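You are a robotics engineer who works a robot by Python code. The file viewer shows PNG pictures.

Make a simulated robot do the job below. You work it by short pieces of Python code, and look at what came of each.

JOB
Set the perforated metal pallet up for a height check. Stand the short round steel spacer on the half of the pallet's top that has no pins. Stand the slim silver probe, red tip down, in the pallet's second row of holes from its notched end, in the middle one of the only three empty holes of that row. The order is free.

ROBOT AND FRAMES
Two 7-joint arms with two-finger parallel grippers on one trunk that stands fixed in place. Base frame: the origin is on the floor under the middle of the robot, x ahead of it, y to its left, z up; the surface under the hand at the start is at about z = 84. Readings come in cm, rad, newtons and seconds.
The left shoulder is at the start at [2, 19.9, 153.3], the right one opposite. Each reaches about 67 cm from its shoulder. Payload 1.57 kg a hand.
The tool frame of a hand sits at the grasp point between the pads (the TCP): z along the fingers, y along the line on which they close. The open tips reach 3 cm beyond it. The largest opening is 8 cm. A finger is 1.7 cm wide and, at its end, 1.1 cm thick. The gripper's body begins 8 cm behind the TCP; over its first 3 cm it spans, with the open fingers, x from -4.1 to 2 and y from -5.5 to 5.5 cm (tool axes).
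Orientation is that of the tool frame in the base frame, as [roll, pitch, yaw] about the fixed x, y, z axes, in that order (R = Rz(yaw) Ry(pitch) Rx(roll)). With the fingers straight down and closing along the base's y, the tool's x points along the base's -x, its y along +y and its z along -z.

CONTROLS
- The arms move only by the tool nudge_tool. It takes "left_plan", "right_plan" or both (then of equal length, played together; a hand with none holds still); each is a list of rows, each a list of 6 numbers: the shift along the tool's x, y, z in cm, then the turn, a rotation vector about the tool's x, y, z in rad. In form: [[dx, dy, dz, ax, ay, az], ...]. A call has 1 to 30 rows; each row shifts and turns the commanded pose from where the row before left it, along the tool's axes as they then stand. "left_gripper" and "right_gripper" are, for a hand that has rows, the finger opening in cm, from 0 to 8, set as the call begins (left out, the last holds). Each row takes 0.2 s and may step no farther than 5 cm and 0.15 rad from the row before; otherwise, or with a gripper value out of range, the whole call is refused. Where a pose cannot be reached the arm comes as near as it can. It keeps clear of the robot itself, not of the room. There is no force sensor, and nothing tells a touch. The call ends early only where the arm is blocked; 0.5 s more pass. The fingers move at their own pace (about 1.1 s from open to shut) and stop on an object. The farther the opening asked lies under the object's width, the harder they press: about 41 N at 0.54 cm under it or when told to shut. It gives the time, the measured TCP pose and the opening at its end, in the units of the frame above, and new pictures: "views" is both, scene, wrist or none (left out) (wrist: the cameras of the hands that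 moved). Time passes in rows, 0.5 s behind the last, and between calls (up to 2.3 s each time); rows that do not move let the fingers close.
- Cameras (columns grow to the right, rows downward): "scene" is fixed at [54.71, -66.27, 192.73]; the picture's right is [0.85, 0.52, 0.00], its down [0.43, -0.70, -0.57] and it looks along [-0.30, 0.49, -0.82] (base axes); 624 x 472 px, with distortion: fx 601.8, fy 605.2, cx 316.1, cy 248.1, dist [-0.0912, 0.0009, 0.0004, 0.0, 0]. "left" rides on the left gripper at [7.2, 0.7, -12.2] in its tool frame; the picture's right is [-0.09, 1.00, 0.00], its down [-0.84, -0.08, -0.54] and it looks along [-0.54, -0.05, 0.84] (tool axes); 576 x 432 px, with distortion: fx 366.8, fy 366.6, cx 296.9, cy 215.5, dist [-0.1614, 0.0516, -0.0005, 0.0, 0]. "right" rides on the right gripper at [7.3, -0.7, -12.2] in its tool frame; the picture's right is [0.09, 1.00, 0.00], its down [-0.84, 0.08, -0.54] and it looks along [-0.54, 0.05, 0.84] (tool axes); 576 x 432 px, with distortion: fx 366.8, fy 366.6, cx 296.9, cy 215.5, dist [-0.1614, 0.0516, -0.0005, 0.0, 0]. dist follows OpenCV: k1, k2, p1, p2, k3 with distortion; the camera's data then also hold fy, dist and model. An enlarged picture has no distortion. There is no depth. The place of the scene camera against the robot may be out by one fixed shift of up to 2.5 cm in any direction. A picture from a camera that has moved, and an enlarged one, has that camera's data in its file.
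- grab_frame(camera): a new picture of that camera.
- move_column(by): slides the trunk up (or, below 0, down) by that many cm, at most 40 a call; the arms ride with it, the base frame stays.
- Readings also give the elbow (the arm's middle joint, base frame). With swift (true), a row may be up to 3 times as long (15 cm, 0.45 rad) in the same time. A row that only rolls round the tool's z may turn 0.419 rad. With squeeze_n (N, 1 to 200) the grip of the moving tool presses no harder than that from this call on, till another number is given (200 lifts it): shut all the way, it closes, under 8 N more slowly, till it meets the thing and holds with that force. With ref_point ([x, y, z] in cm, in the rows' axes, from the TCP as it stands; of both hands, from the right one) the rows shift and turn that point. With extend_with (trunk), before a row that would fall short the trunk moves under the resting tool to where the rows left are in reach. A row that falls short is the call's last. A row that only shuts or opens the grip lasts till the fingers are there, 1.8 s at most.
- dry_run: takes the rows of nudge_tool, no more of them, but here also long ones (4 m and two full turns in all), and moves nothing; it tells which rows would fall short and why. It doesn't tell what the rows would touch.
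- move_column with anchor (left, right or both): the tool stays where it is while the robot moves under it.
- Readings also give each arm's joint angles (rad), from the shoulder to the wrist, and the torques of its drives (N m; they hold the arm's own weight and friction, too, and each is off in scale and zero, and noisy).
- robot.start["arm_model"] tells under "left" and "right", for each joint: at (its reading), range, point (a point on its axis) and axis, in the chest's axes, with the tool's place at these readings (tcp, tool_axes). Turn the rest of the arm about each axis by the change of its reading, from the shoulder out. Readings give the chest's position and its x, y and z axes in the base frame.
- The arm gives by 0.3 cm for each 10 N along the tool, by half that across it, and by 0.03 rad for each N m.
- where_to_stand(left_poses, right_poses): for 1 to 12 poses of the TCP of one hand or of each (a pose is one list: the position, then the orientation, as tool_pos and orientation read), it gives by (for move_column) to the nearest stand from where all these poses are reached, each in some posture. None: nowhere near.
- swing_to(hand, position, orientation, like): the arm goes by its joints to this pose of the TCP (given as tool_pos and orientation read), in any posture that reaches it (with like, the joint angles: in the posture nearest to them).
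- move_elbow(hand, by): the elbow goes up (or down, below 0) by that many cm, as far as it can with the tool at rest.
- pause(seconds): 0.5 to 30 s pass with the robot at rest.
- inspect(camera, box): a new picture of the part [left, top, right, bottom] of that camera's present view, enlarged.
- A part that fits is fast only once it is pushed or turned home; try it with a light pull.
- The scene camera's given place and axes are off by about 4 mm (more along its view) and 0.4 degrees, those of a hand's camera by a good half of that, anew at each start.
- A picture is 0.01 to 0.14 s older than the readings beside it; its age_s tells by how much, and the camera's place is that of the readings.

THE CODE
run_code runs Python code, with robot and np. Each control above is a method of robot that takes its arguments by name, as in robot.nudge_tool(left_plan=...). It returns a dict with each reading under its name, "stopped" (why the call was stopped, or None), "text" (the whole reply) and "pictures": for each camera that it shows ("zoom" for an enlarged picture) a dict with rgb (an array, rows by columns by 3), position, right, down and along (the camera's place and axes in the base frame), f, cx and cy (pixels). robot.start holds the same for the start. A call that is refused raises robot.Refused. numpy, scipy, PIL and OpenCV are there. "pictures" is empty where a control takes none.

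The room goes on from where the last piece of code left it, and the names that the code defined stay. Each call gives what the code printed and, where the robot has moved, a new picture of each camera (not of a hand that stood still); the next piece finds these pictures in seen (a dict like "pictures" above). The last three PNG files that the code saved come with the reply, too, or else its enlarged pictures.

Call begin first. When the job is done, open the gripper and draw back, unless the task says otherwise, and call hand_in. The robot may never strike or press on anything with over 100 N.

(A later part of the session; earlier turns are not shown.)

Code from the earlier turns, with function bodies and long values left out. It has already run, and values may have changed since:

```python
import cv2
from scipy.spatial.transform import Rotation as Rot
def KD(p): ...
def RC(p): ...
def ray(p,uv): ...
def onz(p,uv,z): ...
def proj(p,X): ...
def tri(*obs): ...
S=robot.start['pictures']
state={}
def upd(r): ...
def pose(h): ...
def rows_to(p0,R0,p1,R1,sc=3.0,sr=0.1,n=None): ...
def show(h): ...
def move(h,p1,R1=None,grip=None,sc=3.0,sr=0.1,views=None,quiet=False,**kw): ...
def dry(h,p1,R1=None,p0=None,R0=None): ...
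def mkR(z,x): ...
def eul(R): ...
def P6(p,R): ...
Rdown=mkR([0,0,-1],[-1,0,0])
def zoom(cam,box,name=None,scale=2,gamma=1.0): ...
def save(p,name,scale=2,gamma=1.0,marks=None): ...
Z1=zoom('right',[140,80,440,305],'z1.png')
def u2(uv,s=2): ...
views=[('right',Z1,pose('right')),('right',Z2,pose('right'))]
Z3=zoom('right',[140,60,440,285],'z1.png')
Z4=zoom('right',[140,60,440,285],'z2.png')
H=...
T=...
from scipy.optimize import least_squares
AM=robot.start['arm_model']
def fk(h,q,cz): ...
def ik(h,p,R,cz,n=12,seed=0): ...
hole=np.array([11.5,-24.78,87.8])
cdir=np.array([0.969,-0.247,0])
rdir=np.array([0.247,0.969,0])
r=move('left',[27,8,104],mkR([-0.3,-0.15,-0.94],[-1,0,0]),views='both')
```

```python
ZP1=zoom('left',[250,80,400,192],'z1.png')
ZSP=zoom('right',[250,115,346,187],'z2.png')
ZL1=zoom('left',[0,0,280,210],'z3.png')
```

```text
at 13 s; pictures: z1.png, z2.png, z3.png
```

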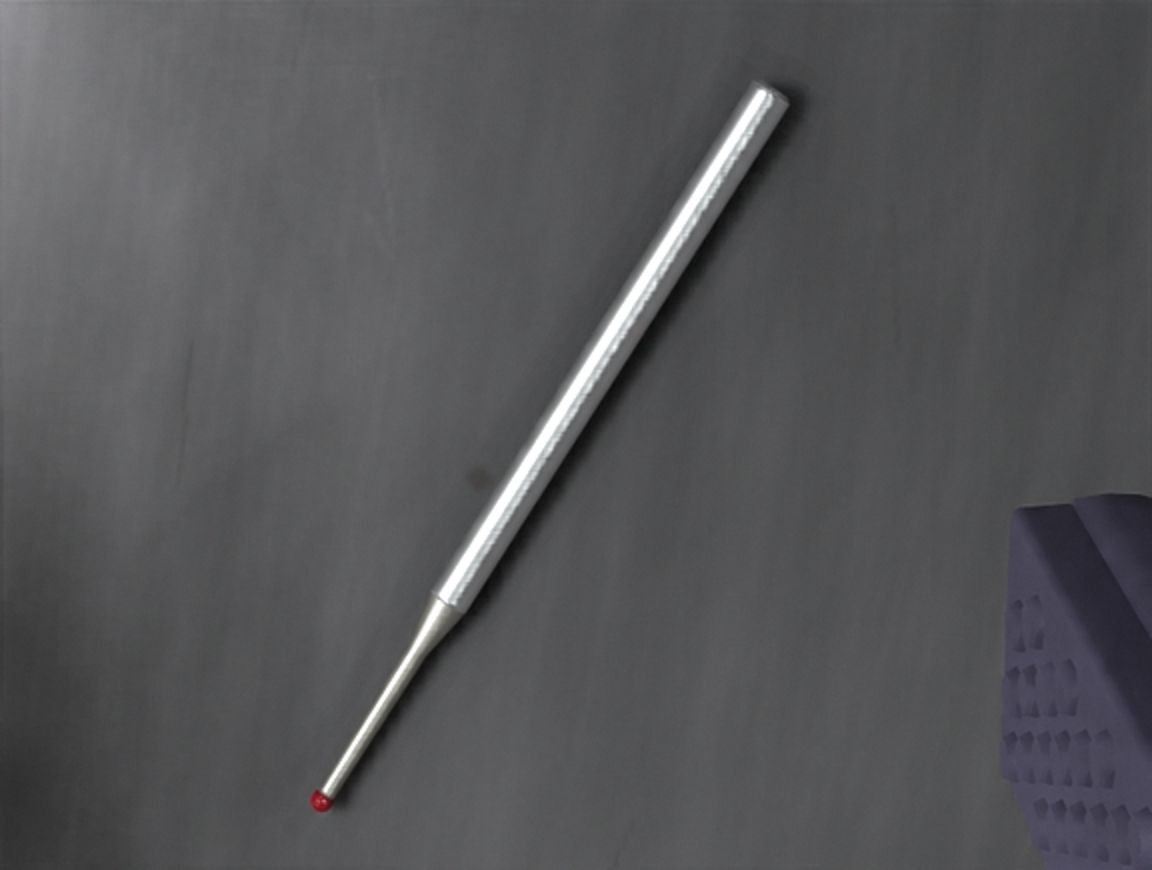

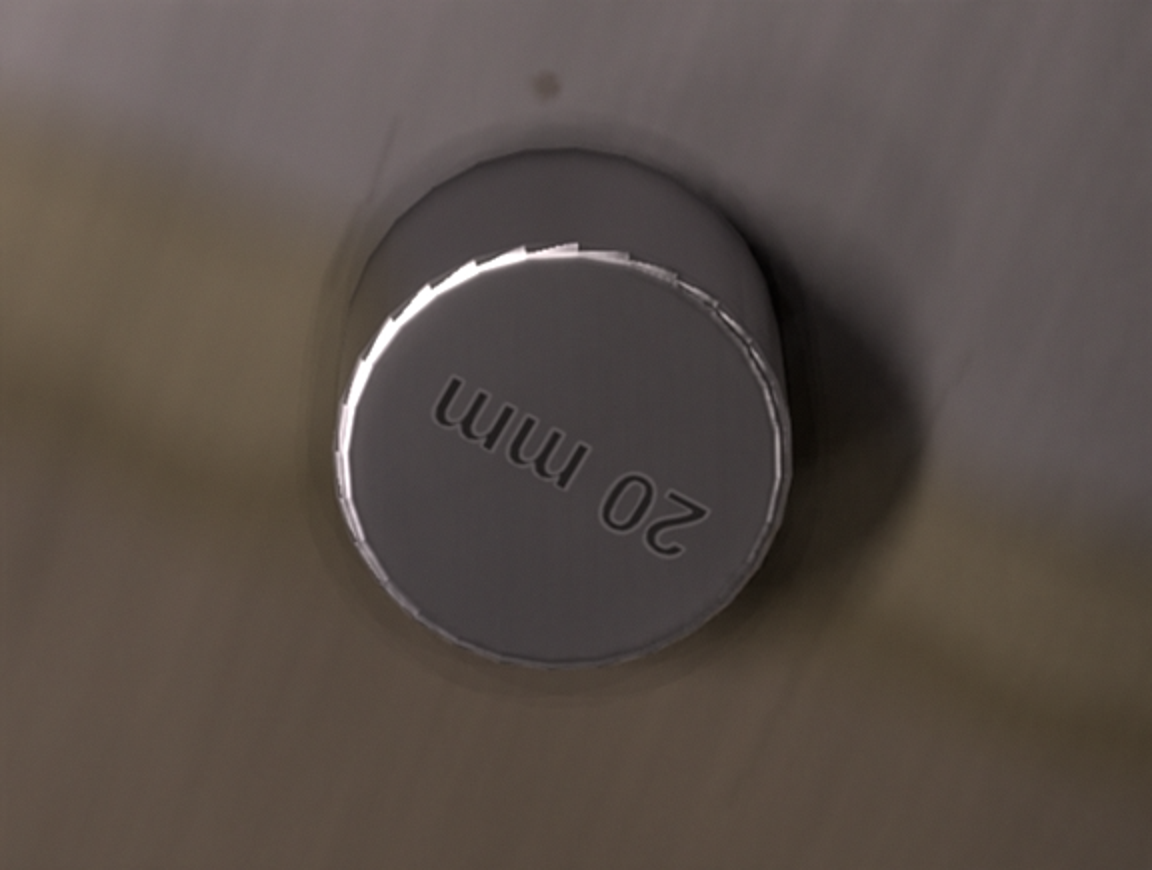

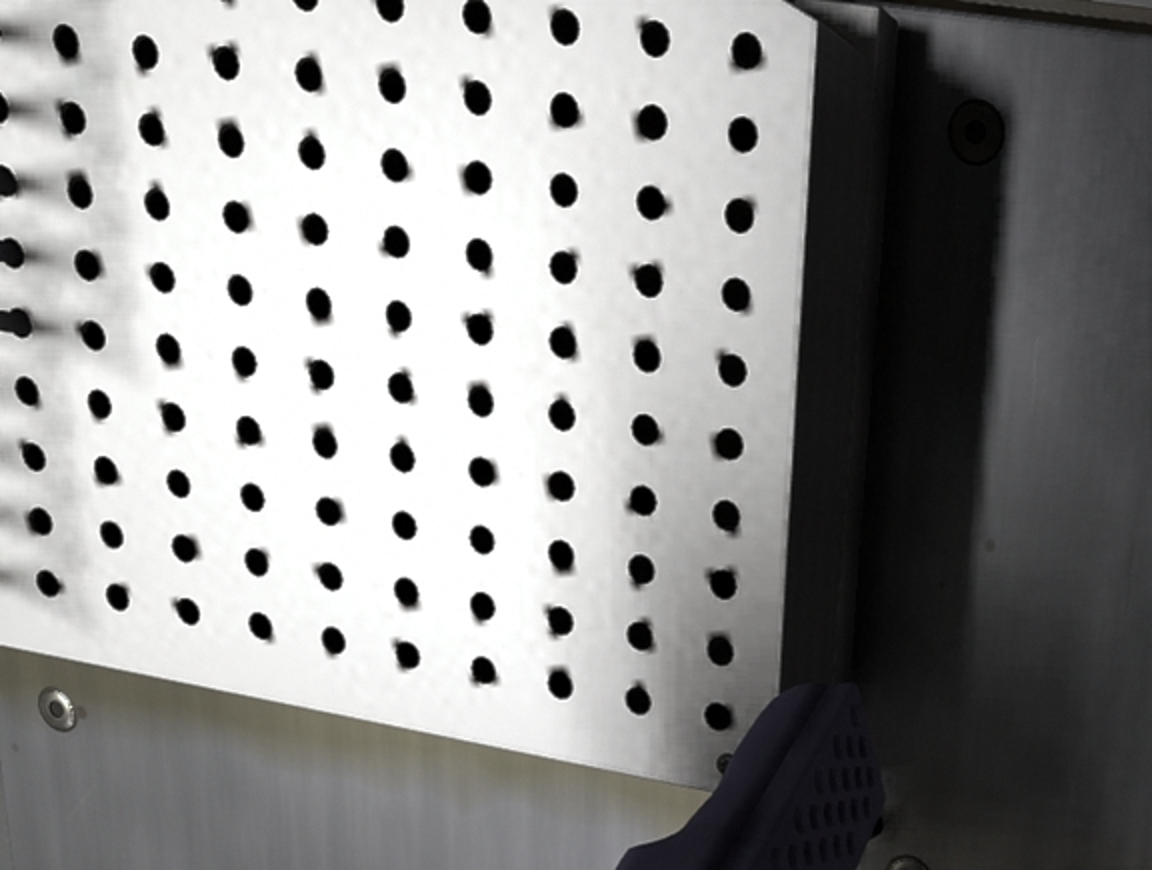

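```python
views.append(('left',ZL1,pose('left')))
PL1=pose('left');PR_sp=pose('right')
for nm,uv in [('tip',(321,800)),('butt',(772,92)),('neck',(449,603)),('e1',(752,82)),('e2',(789,104))]:
    print(nm,onz(ZP1,u2(uv),84.25))
print('spacer',onz(ZSP,u2((563,456)),86),onz(ZSP,u2((335,456)),86),onz(ZSP,u2((792,456)),86))
r=move('left',[25,-2,101],mkR([-0.1,-0.05,-0.99],[-0.85,0.5,0]),views='both')
print(proj(r['pictures']['left'],[[29.6,3.3,84.25],[23,7.6,84.25]]))
```

```text
tip [29.517  3.393 84.25 ]
butt [21.647  9.429 84.25 ]
neck [27.168  5.227 84.25 ]
e1 [21.516  9.209 84.25 ]
e2 [21.796  9.613 84.25 ]
spacer [ 44.556 -27.858  86.   ] [ 44.699 -29.419  86.   ] [ 44.411 -26.289  86.   ]
left pos [ 25.04  -1.96 100.98] ori [-3.046 -0.062  2.605] gap 8.01 q [ 0.826  0.117 -1.391  1.524  0.941 -1.567  0.799] elbow [19.9, 20.08, 123.14] chest z 139.16
  err [ 0.04  0.04 -0.02] [-0.013  0.085  0.055]
[[405.545 116.583]
 [412.929   9.194]]
at 15 s; pictures: scene, left
```

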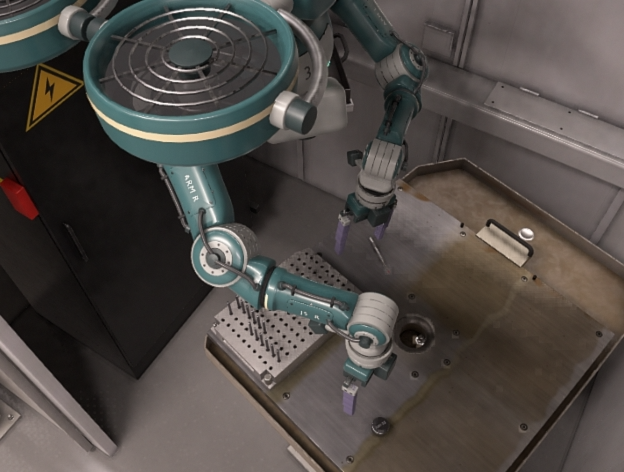

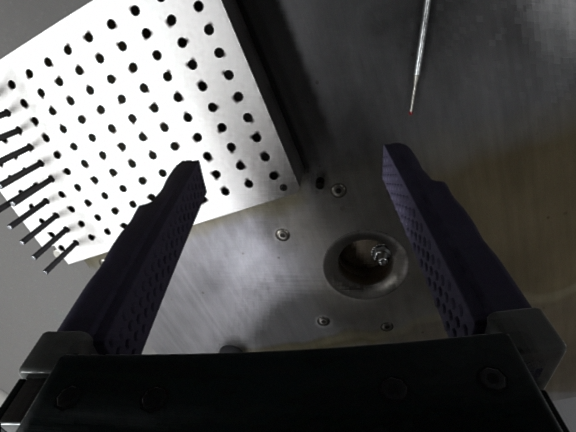

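```python
ZP2=zoom('left',[330,0,510,135],'z1.png');PL2=pose('left')
ZL2=zoom('left',[0,0,340,255]);views.append(('left',ZL2,pose('left')))
r=move('left',[20,13,99],mkR([-0.1,-0.3,-0.95],[-0.8,0.6,0]),views='both')
V5=r['pictures']['left'];PL3=pose('left')
c=proj(V5,[[29.5,3.4,84.25],[21.6,9.4,84.25]]);print(c)
m=c.mean(0)
ZP3=zoom('left',[m[0]-120,max(0,m[1]-90),m[0]+120,max(0,m[1]-90)+180],'z2.png')
ZL3=zoom('left',[0,0,280,210]);views.append(('left',ZL3,pose('left')))
```

```text
left pos [19.91 13.04 98.95] ori [-2.836  0.099  2.529] gap 8.01 q [ 0.585  0.935 -1.339  2.046  1.037 -1.096  0.424] elbow [11.25, 37.66, 126.11] chest z 139.31
  err [-0.09  0.04 -0.05] [-0.039 -0.226  0.049]
[[337.547 223.15 ]
 [334.94  124.04 ]]
at 17 s; pictures: scene, left, z1.png, z2.png
```

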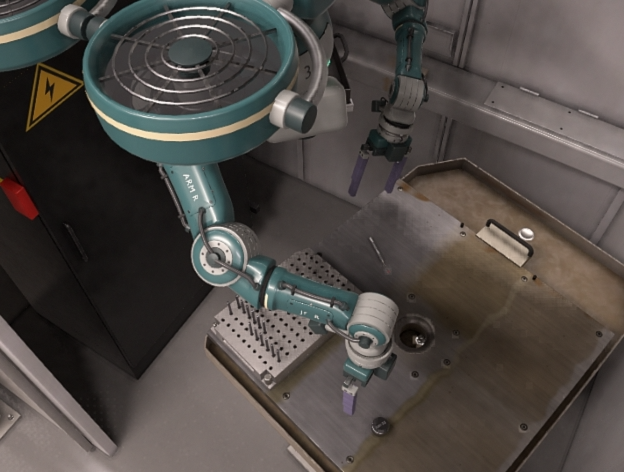

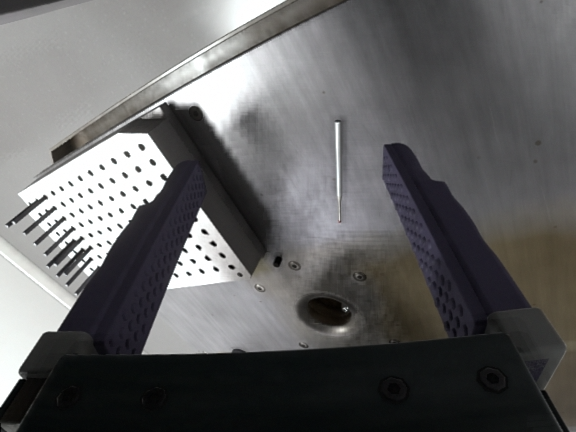

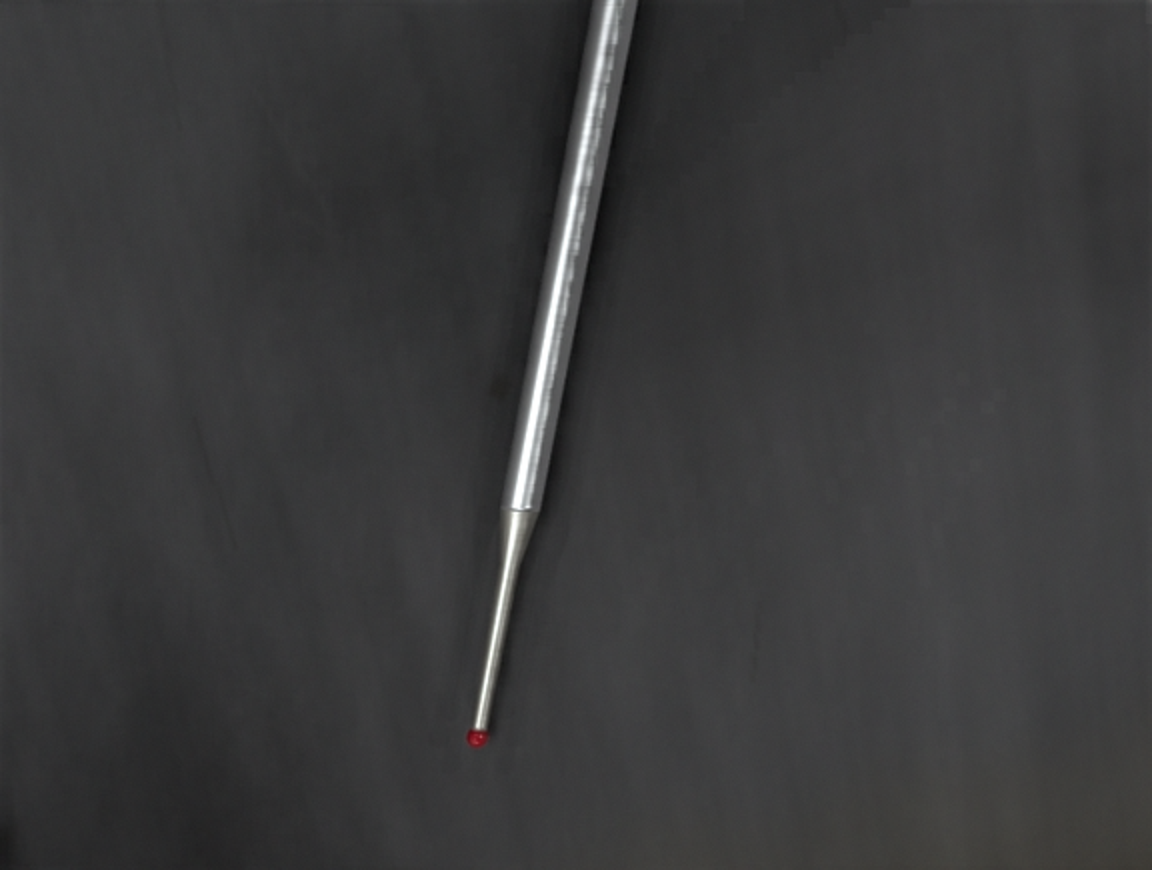

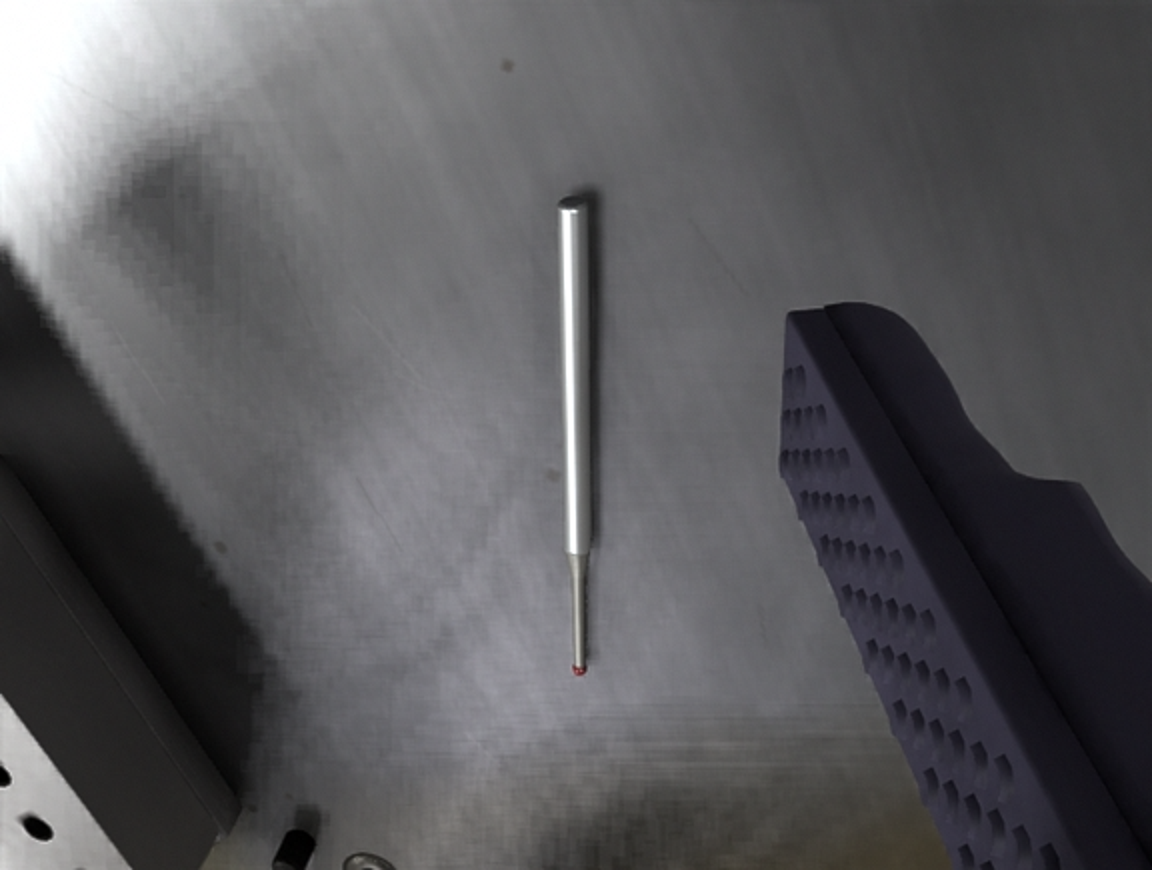

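```python
from scipy import ndimage as ndi
def gridpt(g,r,c):
    x0,y0,z0,yaw,dc,dr=g
    cd=np.array([np.cos(yaw),np.sin(yaw),0]);rd=np.array([-np.sin(yaw),np.cos(yaw),0])
    return np.array([x0,y0,z0])+cd*dc*(c-2)+rd*dr*(r-1)
g=np.array([11.49,-24.77,87.82,np.arctan2(-0.247,0.969),1.585,2.11])
cal={'left':np.zeros(6),'right':np.zeros(6),'scene':np.zeros(6)}
def cor(p,cam,c=None):
    c=cal[cam] if c is None else c
    R=RC(p);q=dict(p);R2=R@Rot.from_rotvec(c[3:]).as_matrix()
    q['position']=np.array(p['position'])+R@c[:3];q['right'],q['down'],q['along']=R2.T
    return q
pins={(1,0)}|{(1,c) for c in range(4,10)}|{(2,c) for c in range(6)}
def findhole(p,X,search=0.3,rad=0.325,res=0.0125):
    n=int((search+rad+0.15)/res);xs=np.arange(-n,n+1)*res
    P=np.stack([X[0]+xs[None,:]+0*xs[:,None],X[1]+xs[:,None]+0*xs[None,:],np.full((2*n+1,)*2,X[2])],-1)
    uv=proj(p,P.reshape(-1,3)).reshape(2*n+1,2*n+1,2).astype(np.float32)
    Hh,W=p['rgb'].shape[:2]
    if uv.min()<0 or uv[...,0].max()>W-1 or uv[...,1].max()>Hh-1:return None
    gimg=np.array(p['rgb']).astype(np.float32).mean(2)
    I=cv2.remap(gimg,uv[...,0],uv[...,1],cv2.INTER_LINEAR)
    L=np.log(I+25)
    m=int(search/res);th=np.linspace(0,2*np.pi,36,endpoint=False)
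    cy,cx=np.mgrid[-m:m+1,-m:m+1]
    def ring(r): return ndi.map_coordinates(L,[n+cy[...,None]+r/res*np.sin(th),n+cx[...,None]+r/res*np.cos(th)],order=1)
    d=ring(rad+0.04)-ring(rad-0.04)
    sc=np.sqrt(np.clip(d,0,None)).mean(-1)**2
    i,j=np.unravel_index(sc.argmax(),sc.shape)
    if min(i,j)==0 or max(i,j)==2*m:return None
    if np.percentile(d[i,j],10)<0.08:return None
    w=np.clip(sc-0.9*sc.max(),0,None);ox=(w*cx).sum()/w.sum()*res;oy=(w*cy).sum()/w.sum()*res
    return proj(p,X+[ox,oy,0]),sc.max(),np.array([ox,oy])
def detect(cam,p,search=0.3,rows=range(12)):
    q=cor(p,cam);o={}
    for r_ in rows:
        for c_ in range(10):
            if (r_,c_) in pins:continue
            h=findhole(q,gridpt(g,r_,c_),search)
            if h is not None:o[(r_,c_)]=h
    return o
obs=[]
for cam,p,_ in views:
    o=detect(cam,p,0.4);obs.append(o)
    offs=np.array([h[2] for h in o.values()]);print(cam,len(o),offs.mean(0) if len(o) else None,offs.std(0) if len(o) else None)
save(views[4][1],'z1.png',marks=[h[0] for h in obs[4].values()])
save(views[2][1],'z2.png',marks=[h[0] for h in obs[2].values()])
```

```text
right 56 [-0.057  0.055] [0.03  0.024]
right 11 [-0.045  0.064] [0.015 0.01 ]
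right 53 [-0.023 -0.069] [0.048 0.065]
right 41 [ 0.004 -0.049] [0.023 0.024]
left 0 None None
left 0 None None
left 0 None None
at 17 s; pictures: z1.png, z2.png
```

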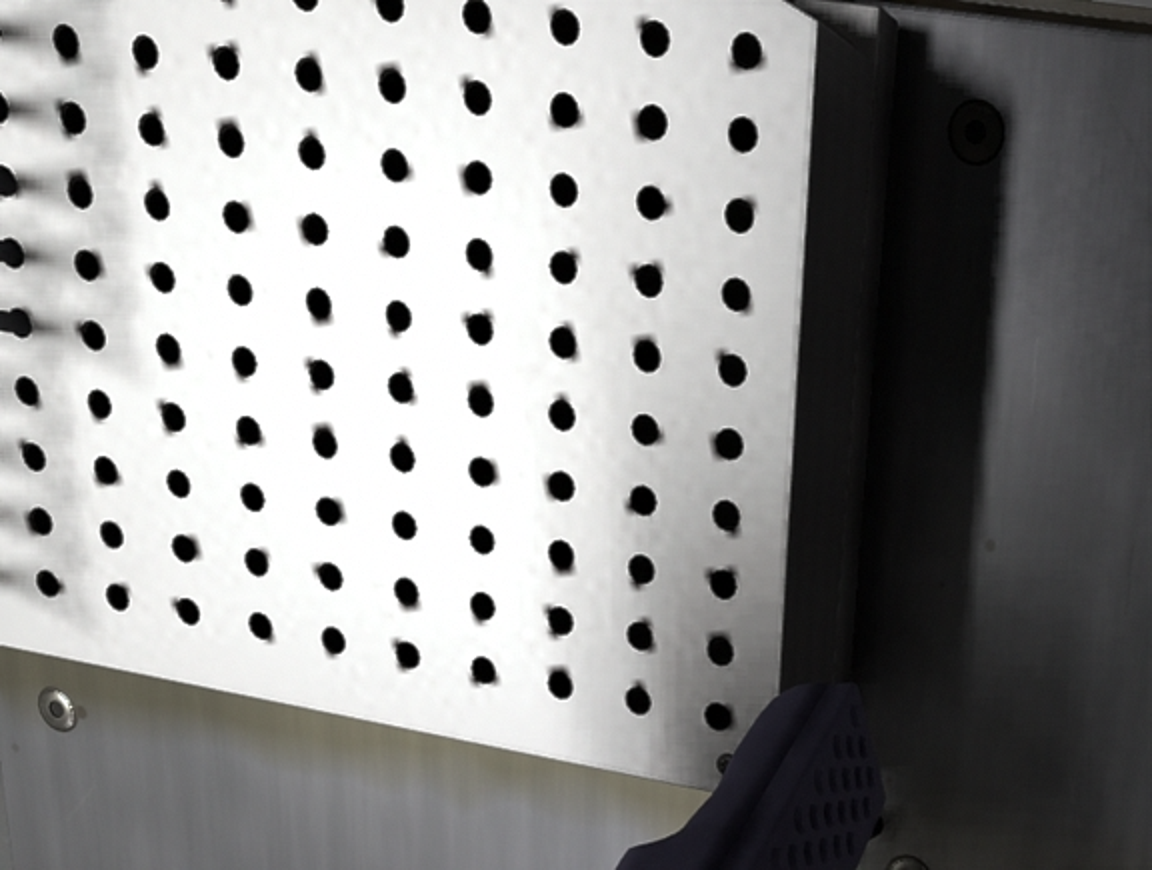

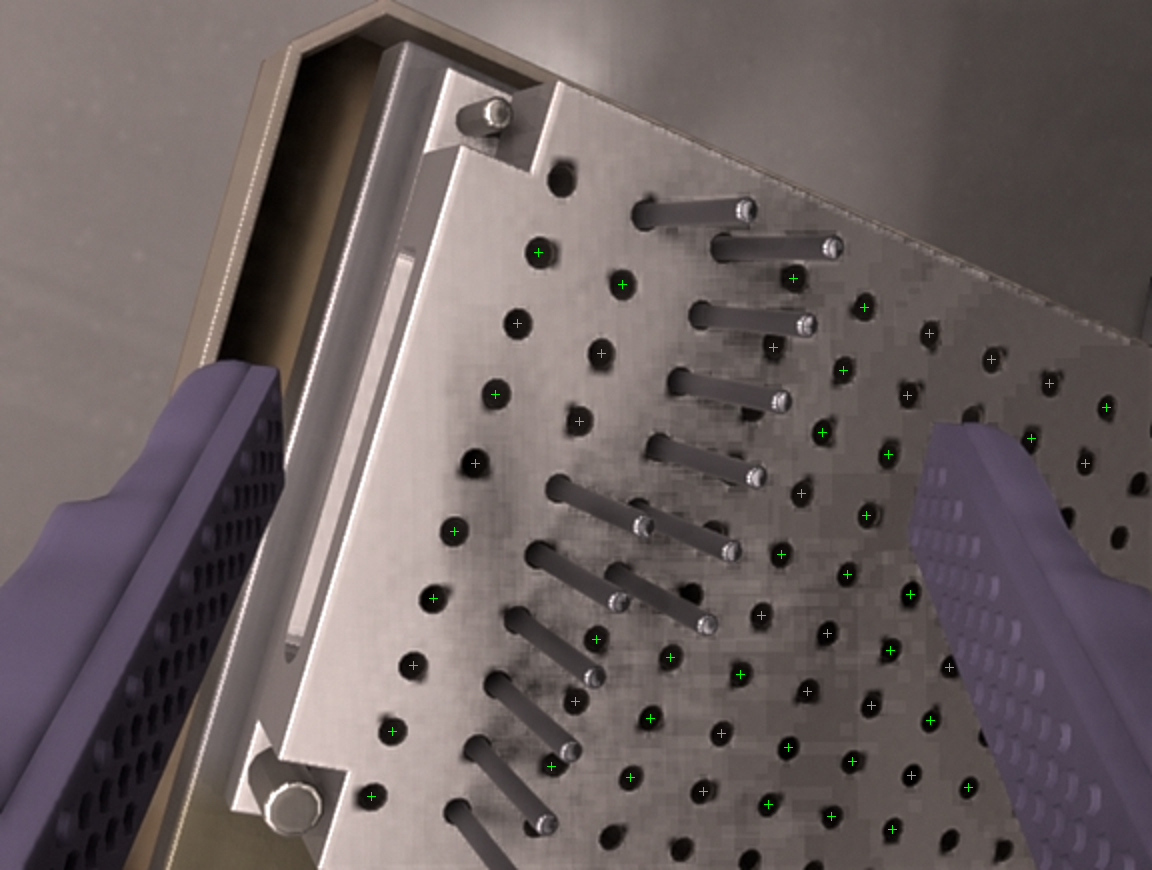

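```python
allp=np.array([gridpt(g,r_,c_) for r_ in range(12) for c_ in range(10)])
print(onz(ZL1,u2((717,716)),87.82),gridpt(g,11,9))
print(onz(ZL1,u2((746,50)),87.82),gridpt(g,11,0))
print(onz(ZL1,u2((48,583)),87.82),gridpt(g,2,9))
save(ZL2,'z1.png',marks=proj(ZL2,allp))
for i in (4,5,6):
    o=detect('left',views[i][1],0.75);obs[i]=o
    offs=np.array([h[2] for h in o.values()]);print(len(o),offs.mean(0) if len(o) else None,offs.std(0) if len(o) else None)
```

```text
[26.915 -7.777 87.82 ] [27.453 -7.064 87.82 ]
[12.801 -4.126 87.82 ] [13.63  -3.541 87.82 ]
[ 22.144 -26.541  87.82 ] [ 22.762 -25.466  87.82 ]
14 [-0.65  -0.687] [0.061 0.031]
82 [-0.596 -0.217] [0.06  0.047]
0 None None
at 17 s; pictures: z1.png
```

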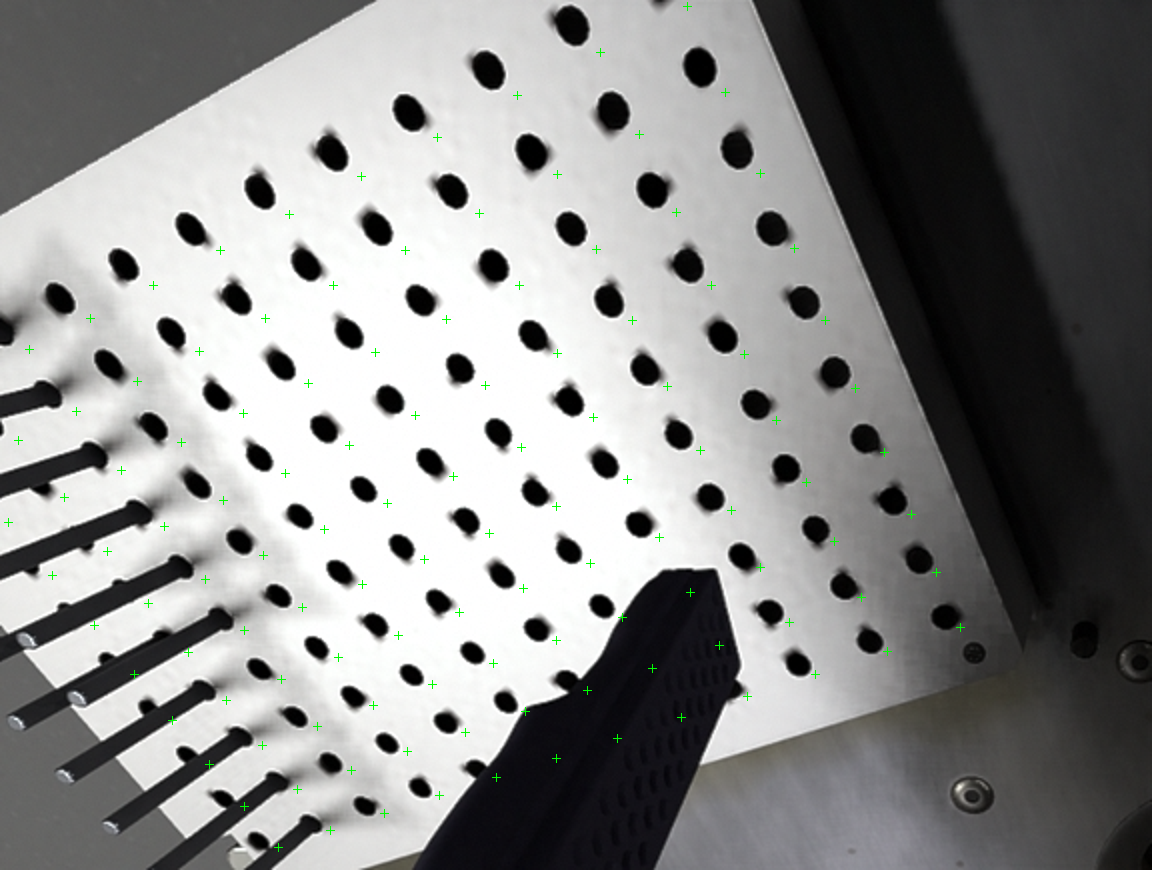

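```python
ptobs={'tip':[('left',ZP1,u2((321,800))),('left',ZP2,u2((477,738))),('left',ZP3,u2((579,670)))],
       'butt':[('left',ZP1,u2((771,94))),('left',ZP3,u2((571.5,204)))],
       'neck':[('left',ZP1,u2((449,603))),('left',ZP2,u2((521,509))),('left',ZP3,u2((577,553)))]}
obs[4]={(11,9):(u2((717,716)),),(11,0):(u2((746,50)),),(2,9):(u2((48,583)),)}
def bundle(views,obs,ptobs,g0,verbose=True,sp=0.04,sa=0.0012):
    names=list(ptobs);nv=len(views)
    X0=[tri(*[(cor(p,c),uv) for c,p,uv in ptobs[n]])[0] for n in names]
    # per-pose jitter
    keys=[];
    def key(cam,p): return (cam,)+tuple(np.round(p['position'],1))
    for cam,p,_ in views: 
        if key(cam,p) not in keys: keys.append(key(cam,p))
    for n in names:
        for cam,p,uv in ptobs[n]:
            if key(cam,p) not in keys: keys.append(key(cam,p))
    x0=np.r_[g0,cal['left'],cal['right'],cal['scene'],np.ravel(X0),np.zeros(6*len(keys))]
    n0=24+3*len(names)
    def f(x,ret=False):
        C={'left':x[6:12],'right':x[12:18],'scene':x[18:24]};J=x[n0:].reshape(-1,6);res=[];per=[]
        for (cam,p,_),o in zip(views,obs):
            if not o: per.append(None);continue
            q=cor(p,cam,C[cam]+(J[keys.index(key(cam,p))] if cam!='scene' else 0))
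            e=proj(q,[gridpt(x[:6],*k) for k in o]).reshape(-1,2)-np.array([h[0] for h in o.values()])
            res.append(e.ravel()/0.4);per.append(round(float(np.sqrt((e**2).mean())),2))
        for i,n in enumerate(names):
            for cam,p,uv in ptobs[n]:
                q=cor(p,cam,C[cam]+(J[keys.index(key(cam,p))] if cam!='scene' else 0))
                e=proj(q,x[24+3*i:27+3*i])-uv;res.append(e/0.7);per.append((n,e.round(1).tolist()))
        if ret:return per
        s=np.r_[[0.22]*3,[0.004]*3]
        res+=[C['left']/s,C['right']/s,C['scene']/np.r_[[1.5]*3,[0.007]*3],(J/np.r_[[sp]*3,[sa]*3]).ravel()]
        return np.concatenate(res)
    s=least_squares(f,x0,loss='soft_l1',f_scale=3,x_scale='jac');x=s.x
    cov=np.linalg.pinv(s.jac.T@s.jac);sd=np.sqrt(np.diag(cov))
    if verbose:
        print('grid',x[:6],'sd',sd[:6]);
        for nm,i in (('left',6),('right',12),('scene',18)): print(nm,x[i:i+3],np.degrees(x[i+3:i+6]))
        for i,n in enumerate(names):print(n,x[24+3*i:27+3*i],sd[24+3*i:27+3*i])
        print(f(x,True));J=x[n0:].reshape(-1,6)
        for k,j in zip(keys,J):print(k[0],np.array(k[1:]),j[:3],np.degrees(j[3:]))
    cal['left'],cal['right'],cal['scene']=x[6:12].copy(),x[12:18].copy(),x[18:24].copy()
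    return x[:6].copy(),{n:x[24+3*i:27+3*i].copy() for i,n in enumerate(names)}
g,PT=bundle(views,obs,ptobs,g,verbose=False)
for i in (4,5,6): obs[i]=detect('left',views[i][1],0.5);print(len(obs[i]))
g,PT=bundle(views,obs,ptobs,g)
```

```text
81
81
22
grid [ 11.38  -24.862  87.922  -0.244   1.591   2.103] sd [0.107 0.072 0.076 0.002 0.004 0.006]
left [0.199 0.221 0.351] [ 0.081  0.257 -0.335]
right [-0.216 -0.036 -0.215] [ 0.068  0.27  -0.067]
scene [ 0. -0. -0.] [ 0.  0. -0.]
tip [29.791  3.793 84.165] [0.091 0.084 0.096]
butt [21.951  9.695 84.112] [0.085 0.092 0.098]
neck [27.429  5.593 84.261] [0.088 0.086 0.094]
[0.2, 0.32, 0.46, 0.24, 0.17, 0.19, 0.17, ('tip', [0.2, 0.7]), ('tip', [-0.2, -0.5]), ('tip', [-0.5, -0.0]), ('butt', [-0.2, -0.2]), ('butt', [0.4, 0.1]), ('neck', [-0.4, 0.1]), ('neck', [0.6, 0.2]), ('neck', [-0.4, -0.7])]
right [ 12.8 -24.8 120.2] [-0.047 -0.009  0.058] [-0.034 -0.044 -0.058]
right [ 10.3 -36.7 115.8] [ 0.047  0.019 -0.038] [0.04  0.037 0.141]
right [ 10.5 -13.9 115.8] [-0.006 -0.011 -0.023] [ 0.001  0.03  -0.07 ]
left [ 23.5  10.6 117.5] [0.014 0.036 0.058] [0.055 0.125 0.014]
left [ 20.4   2.9 113.4] [-0.032 -0.038 -0.078] [-0.021 -0.091 -0.035]
left [ 15.4  21.4 109.6] [0.024 0.008 0.024] [-0.025 -0.002 -0.006]
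at 17 s; pictures: none, as the robot has not moved
```

```python
sc=robot.grab_frame(camera='scene')['pictures']['scene']
a=np.hstack([S['scene']['rgb'][0:180,200:400],sc['rgb'][0:180,200:400]])
save({'rgb':a},'z1.png',3.2,0.7)
q=cor(ZSP,'right')
spc=onz(q,u2((563,456)),85.92);print('spacer',spc,np.linalg.norm(onz(q,u2((335,456)),85.9)-onz(q,u2((792,456)),85.9)))
place=gridpt(g,8.5,4.5);print('place',place)
for tilt in [0,15,25]:
    Rt=mkR([np.sin(np.radians(tilt)),0,-np.cos(np.radians(tilt))],[-1,0,0])
    a=np.array([spc[0],spc[1],85.0])-2*Rt[:,2];b=place+[0,0,1.1]-2*Rt[:,2]
    print(tilt,robot.where_to_stand(right_poses=[P6(a,Rt),P6(b,Rt),P6(a+[0,0,12],Rt),P6(b+[0,0,8],Rt)])['text'])
```

```text
spacer [ 44.479 -27.945  85.92 ] 3.171451453290475
place [ 19.044 -10.513  87.922]
0 by: None
15 by: None
25 by: None
at 17 s; pictures: scene, z1.png
```

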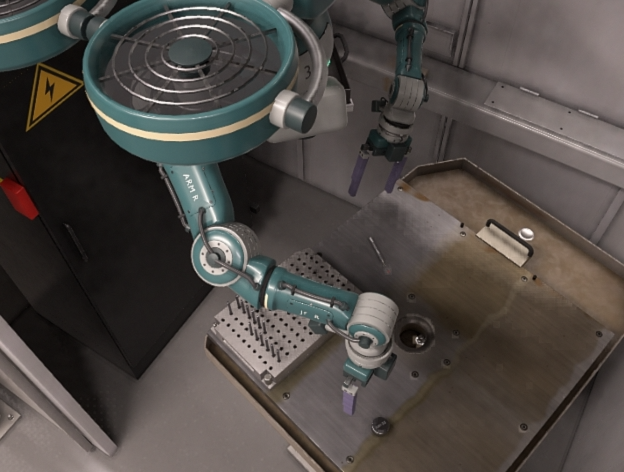

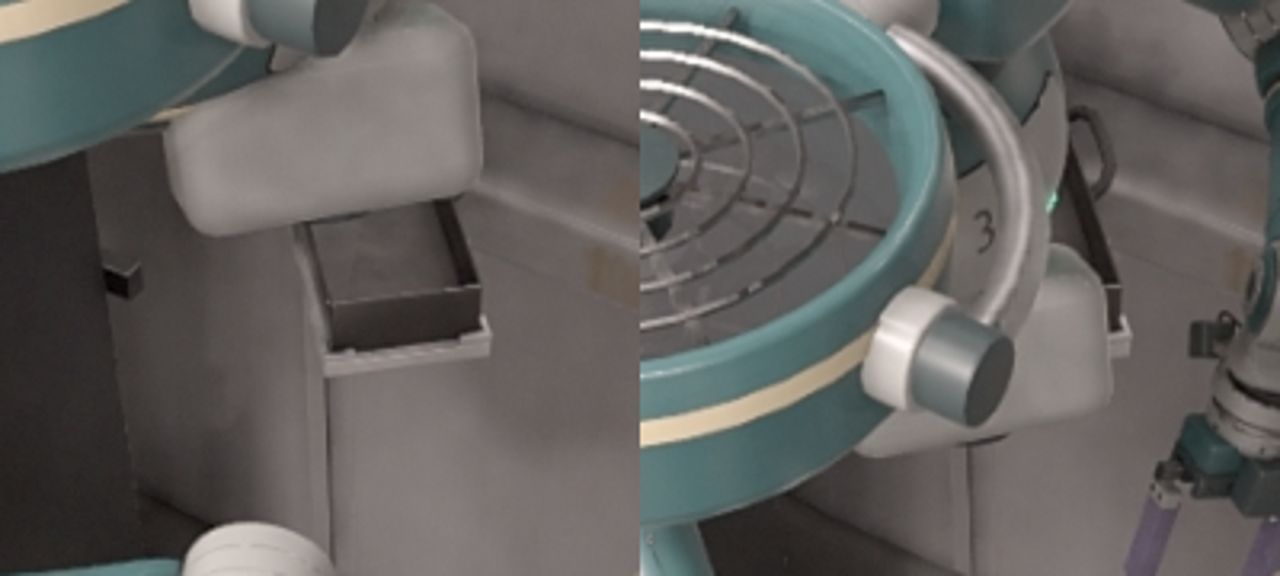

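```python
s2=dict(S['scene']);s2['position']=s2['position']+np.array([0,0,14.06])
print('box corner',tri((S['scene'],(200+478/3.2,188/3.2)),(s2,(200+(1110-640)/3.2,400/3.2))))
print('box corner2',tri((S['scene'],(200+210/3.2,236/3.2)),(s2,(200+(880-640)/3.2,458/3.2))))
for tilt in [0,20]:
    Rt=mkR([np.sin(np.radians(tilt)),0,-np.cos(np.radians(tilt))],[-1,0,0])
    a=np.array([spc[0],spc[1],85.0])-2*Rt[:,2];b=place+[0,0,1.1]-2*Rt[:,2]
    for p in (a,a+[0,0,10],b,b+[0,0,6]):
        print(tilt,p,robot.where_to_stand(right_poses=[P6(p,Rt)])['text'],[(cz,[m for m,q in ik('right',p,Rt,cz,n=2)][:1]) for cz in (139,130,122)])
```

```text
box corner (array([ 18.615,   2.819, 133.207]), [0.087, 0.087])
box corner2 (array([ 12.373, -10.469, 136.821]), [0.297, 0.297])
0 [ 44.479 -27.945  87.   ] by: -30.0 [(139, []), (130, []), (122, [0.58])]
0 [ 44.479 -27.945  97.   ] by: -20.0 [(139, []), (130, [0.62]), (122, [0.42])]
0 [ 19.044 -10.513  91.022] by: 0.0 [(139, [0.7]), (130, [0.34]), (122, [0.12])]
0 [ 19.044 -10.513  97.022] by: 0.0 [(139, [0.42]), (130, [0.17]), (122, [0.03])]
20 [ 43.795 -27.945  86.879] by: -30.0 [(139, []), (130, [0.9]), (122, [0.78])]
20 [ 43.795 -27.945  96.879] by: -20.0 [(139, [0.92]), (130, [0.69]), (122, [0.45])]
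20 [ 18.36  -10.513  90.901] by: 0.0 [(139, [0.62]), (130, [0.2]), (122, [])]
20 [ 18.36  -10.513  96.901] by: 0.0 [(139, [0.33]), (130, []), (122, [])]
at 17 s; pictures: scene
```

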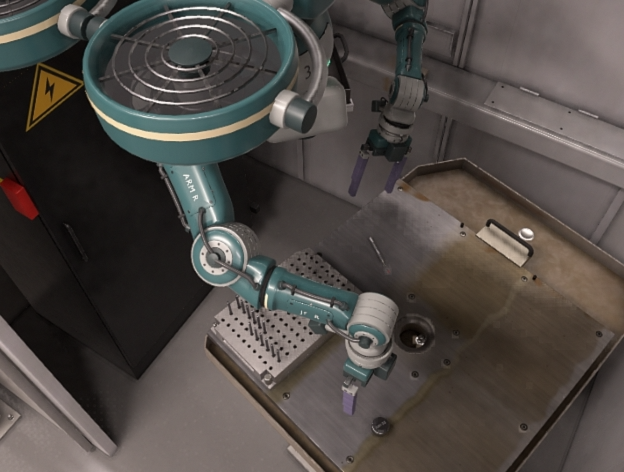

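```python
r=move('left',[28,24,102],mkR([0,0,-1],[-0.9,0.3,0]))
r=upd(robot.move_column(by=-8,anchor='both'));print(r['stopped']);show('left');show('right')
tilt=np.radians(20)
Rt=mkR([np.sin(tilt),0,-np.cos(tilt)],[-1,0,0])
gp=np.array([spc[0],spc[1],85.3])-2.35*Rt[:,2]
print(gp,gp+3*Rt[:,2])
dry('right',gp,Rt)
r=move('right',gp-6*Rt[:,2],Rt,views='both',grip=6.0)
V=cor(r['pictures']['right'],'right');c=proj(V,spc);print(c)
Zs2=zoom('right',[c[0]-110,c[1]-80,c[0]+110,c[1]+85],'z1.png')
```

```text
left pos [ 28.13  23.95 101.83] ori [-3.137 -0.003  2.821] gap 8.01 q [ 0.749  1.012 -1.236  1.901  1.056 -1.349  0.553] elbow [12.85, 39.14, 129.08] chest z 139.31
  err [ 0.13 -0.05 -0.17] [-0.195  0.246  0.067]
None
left pos [ 28.17  23.94 101.81] ori [-3.137 -0.001  2.821] gap 8.01 q [ 0.918  1.103 -1.169  2.084  1.237 -1.538  0.609] elbow [12.98, 40.16, 124.59] chest z 131.51
right pos [ 40.03 -28.07 101.77] ori [3.138 0.001 3.141] gap 7.99 q [ 0.836  0.628 -0.611  1.299  0.876 -1.791  0.3  ] elbow [18.39, -32.58, 119.39] chest z 131.51
[ 43.675 -27.945  87.508] [ 44.702 -27.945  84.689]
every row is in reach
right pos [ 41.7  -28.09  93.16] ori [-3.139  0.353 -3.141] gap 5.99 q [ 0.482  0.668 -0.583  1.422  0.67  -1.22   0.365] elbow [12.97, -33.63, 114.89] chest z 131.51
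  err [ 0.077 -0.145  0.014] [-0.139 -0.225 -0.017]
[302.233 135.615]
at 21 s; pictures: scene, right, left, z1.png
```

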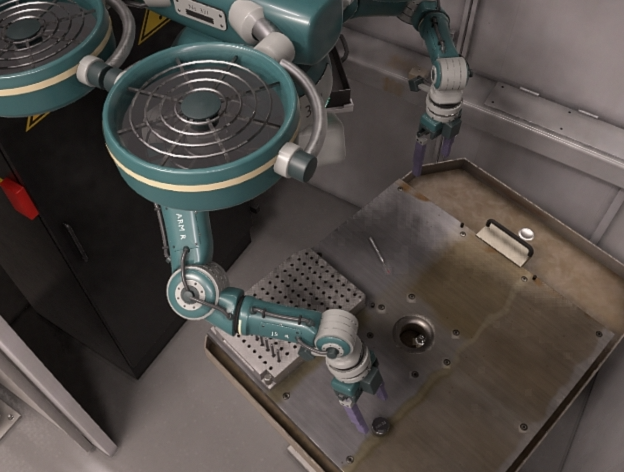

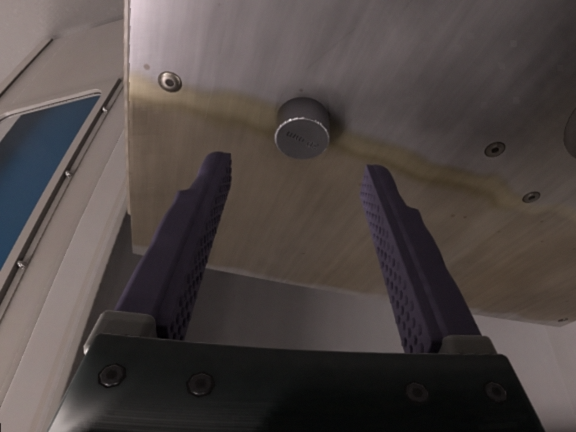

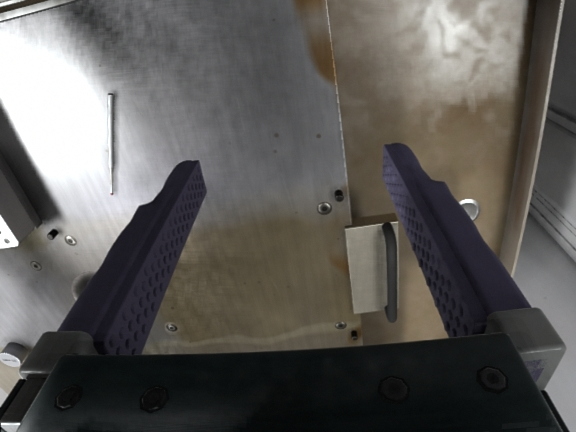

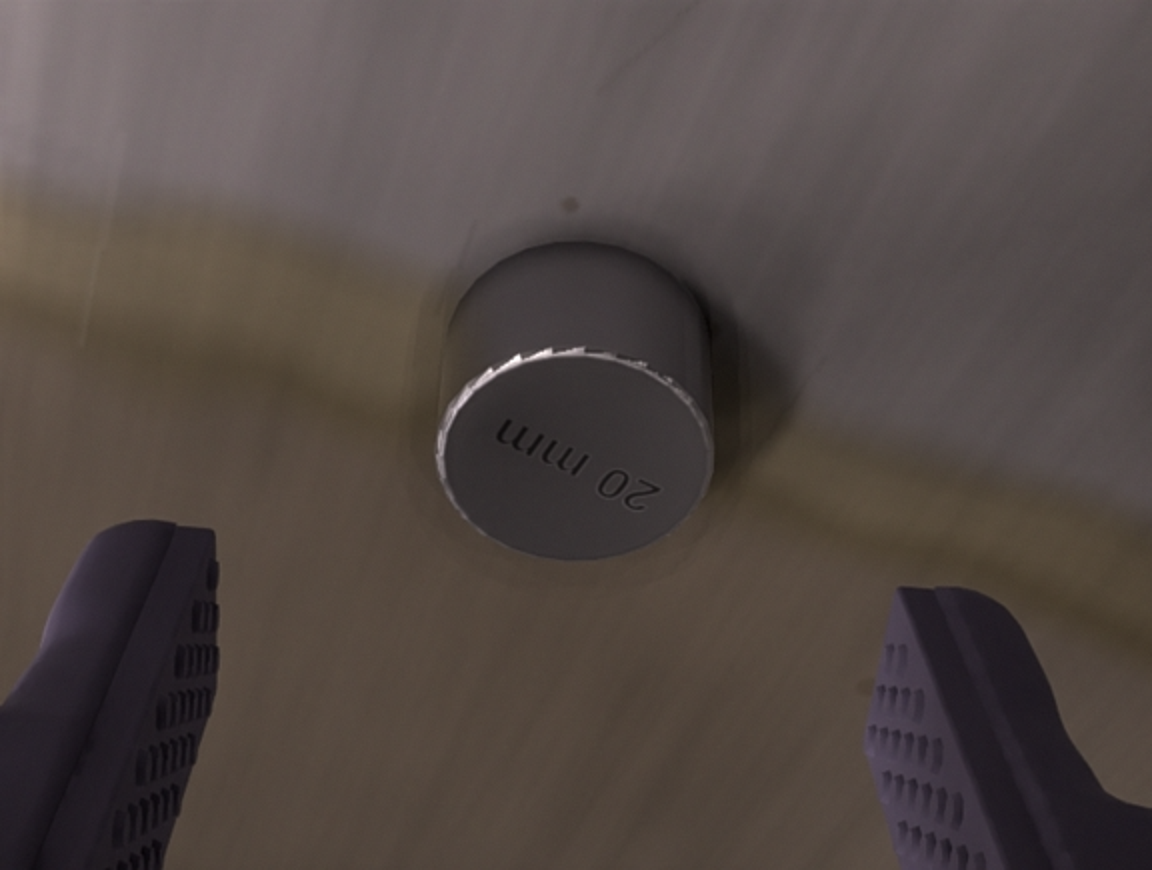

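```python
q2=cor(Zs2,'right')
print(tri((cor(ZSP,'right'),u2((563,458))),(q2,u2((575,459)))))
print('spot',tri((cor(ZSP,'right'),u2((546,85))),(q2,u2((570,204)))))
def intool(p,h,ps=None):
    P,R=pose(h) if ps is None else ps;q=dict(p)
    q['position']=R.T@(np.array(p['position'])-P)
    for k in('right','down','along'):q[k]=R.T@np.array(p[k])
    return q
qt=intool(q2,'right');print(qt['position'])
for uv in [(215,531),(217,680),(898,588),(866,738)]:
    print(onz(qt,u2(uv),3.0))
```

```text
(array([ 44.268, -27.964,  86.454]), [0.003, 0.003])
spot (array([ 42.323, -28.259,  84.568]), [0.005, 0.005])
[  7.306  -0.923 -12.32 ]
[ 0.527 -3.22   3.   ]
[-0.977 -3.208  3.   ]
[0.539 2.975 3.   ]
[-1.037  2.978  3.   ]
at 21 s; pictures: none, as the robot has not moved
```

```python
def grip(h,w,n=7,**kw):
    r=upd(robot.nudge_tool(**{h+'_plan':[[0,0,0,0,0,0]]*n,h+'_gripper':w},**kw));print(h,'gap',state[h+'_finger_gap'],r['stopped']);return r
ptobs['spot']=[('right',ZSP,u2((546,85))),('right',Zs2,u2((570,204)))]
ptobs['spc']=[('right',ZSP,u2((563,458))),('right',Zs2,u2((575,459)))]
F={}
for h in ('right','left'):
    grip(h,2.0)
    F[h,2]=(zoom(h,[250,135,346,207]),pose(h),state[h+'_finger_gap'])
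    grip(h,8.0)
    F[h,'8a']=(zoom(h,[150,135,246,207]),pose(h),state[h+'_finger_gap'])
    F[h,'8b']=(zoom(h,[345,135,441,207]),pose(h),state[h+'_finger_gap'])
for h in ('right','left'):
    a=np.hstack([F[h,'8a'][0]['rgb'][:,144:432+60],F[h,2][0]['rgb'],F[h,'8b'][0]['rgb'][:,120:468]])
    save({'rgb':a},f'f_{h}.png',1,0.55);print(a.shape)
```

```text
right gap 1.98 None
right gap 8.01 None
left gap 1.96 None
left gap 7.99 None
(435, 1272, 3)
(435, 1272, 3)
at 32 s; pictures: scene, right, f_right.png, f_left.png
```

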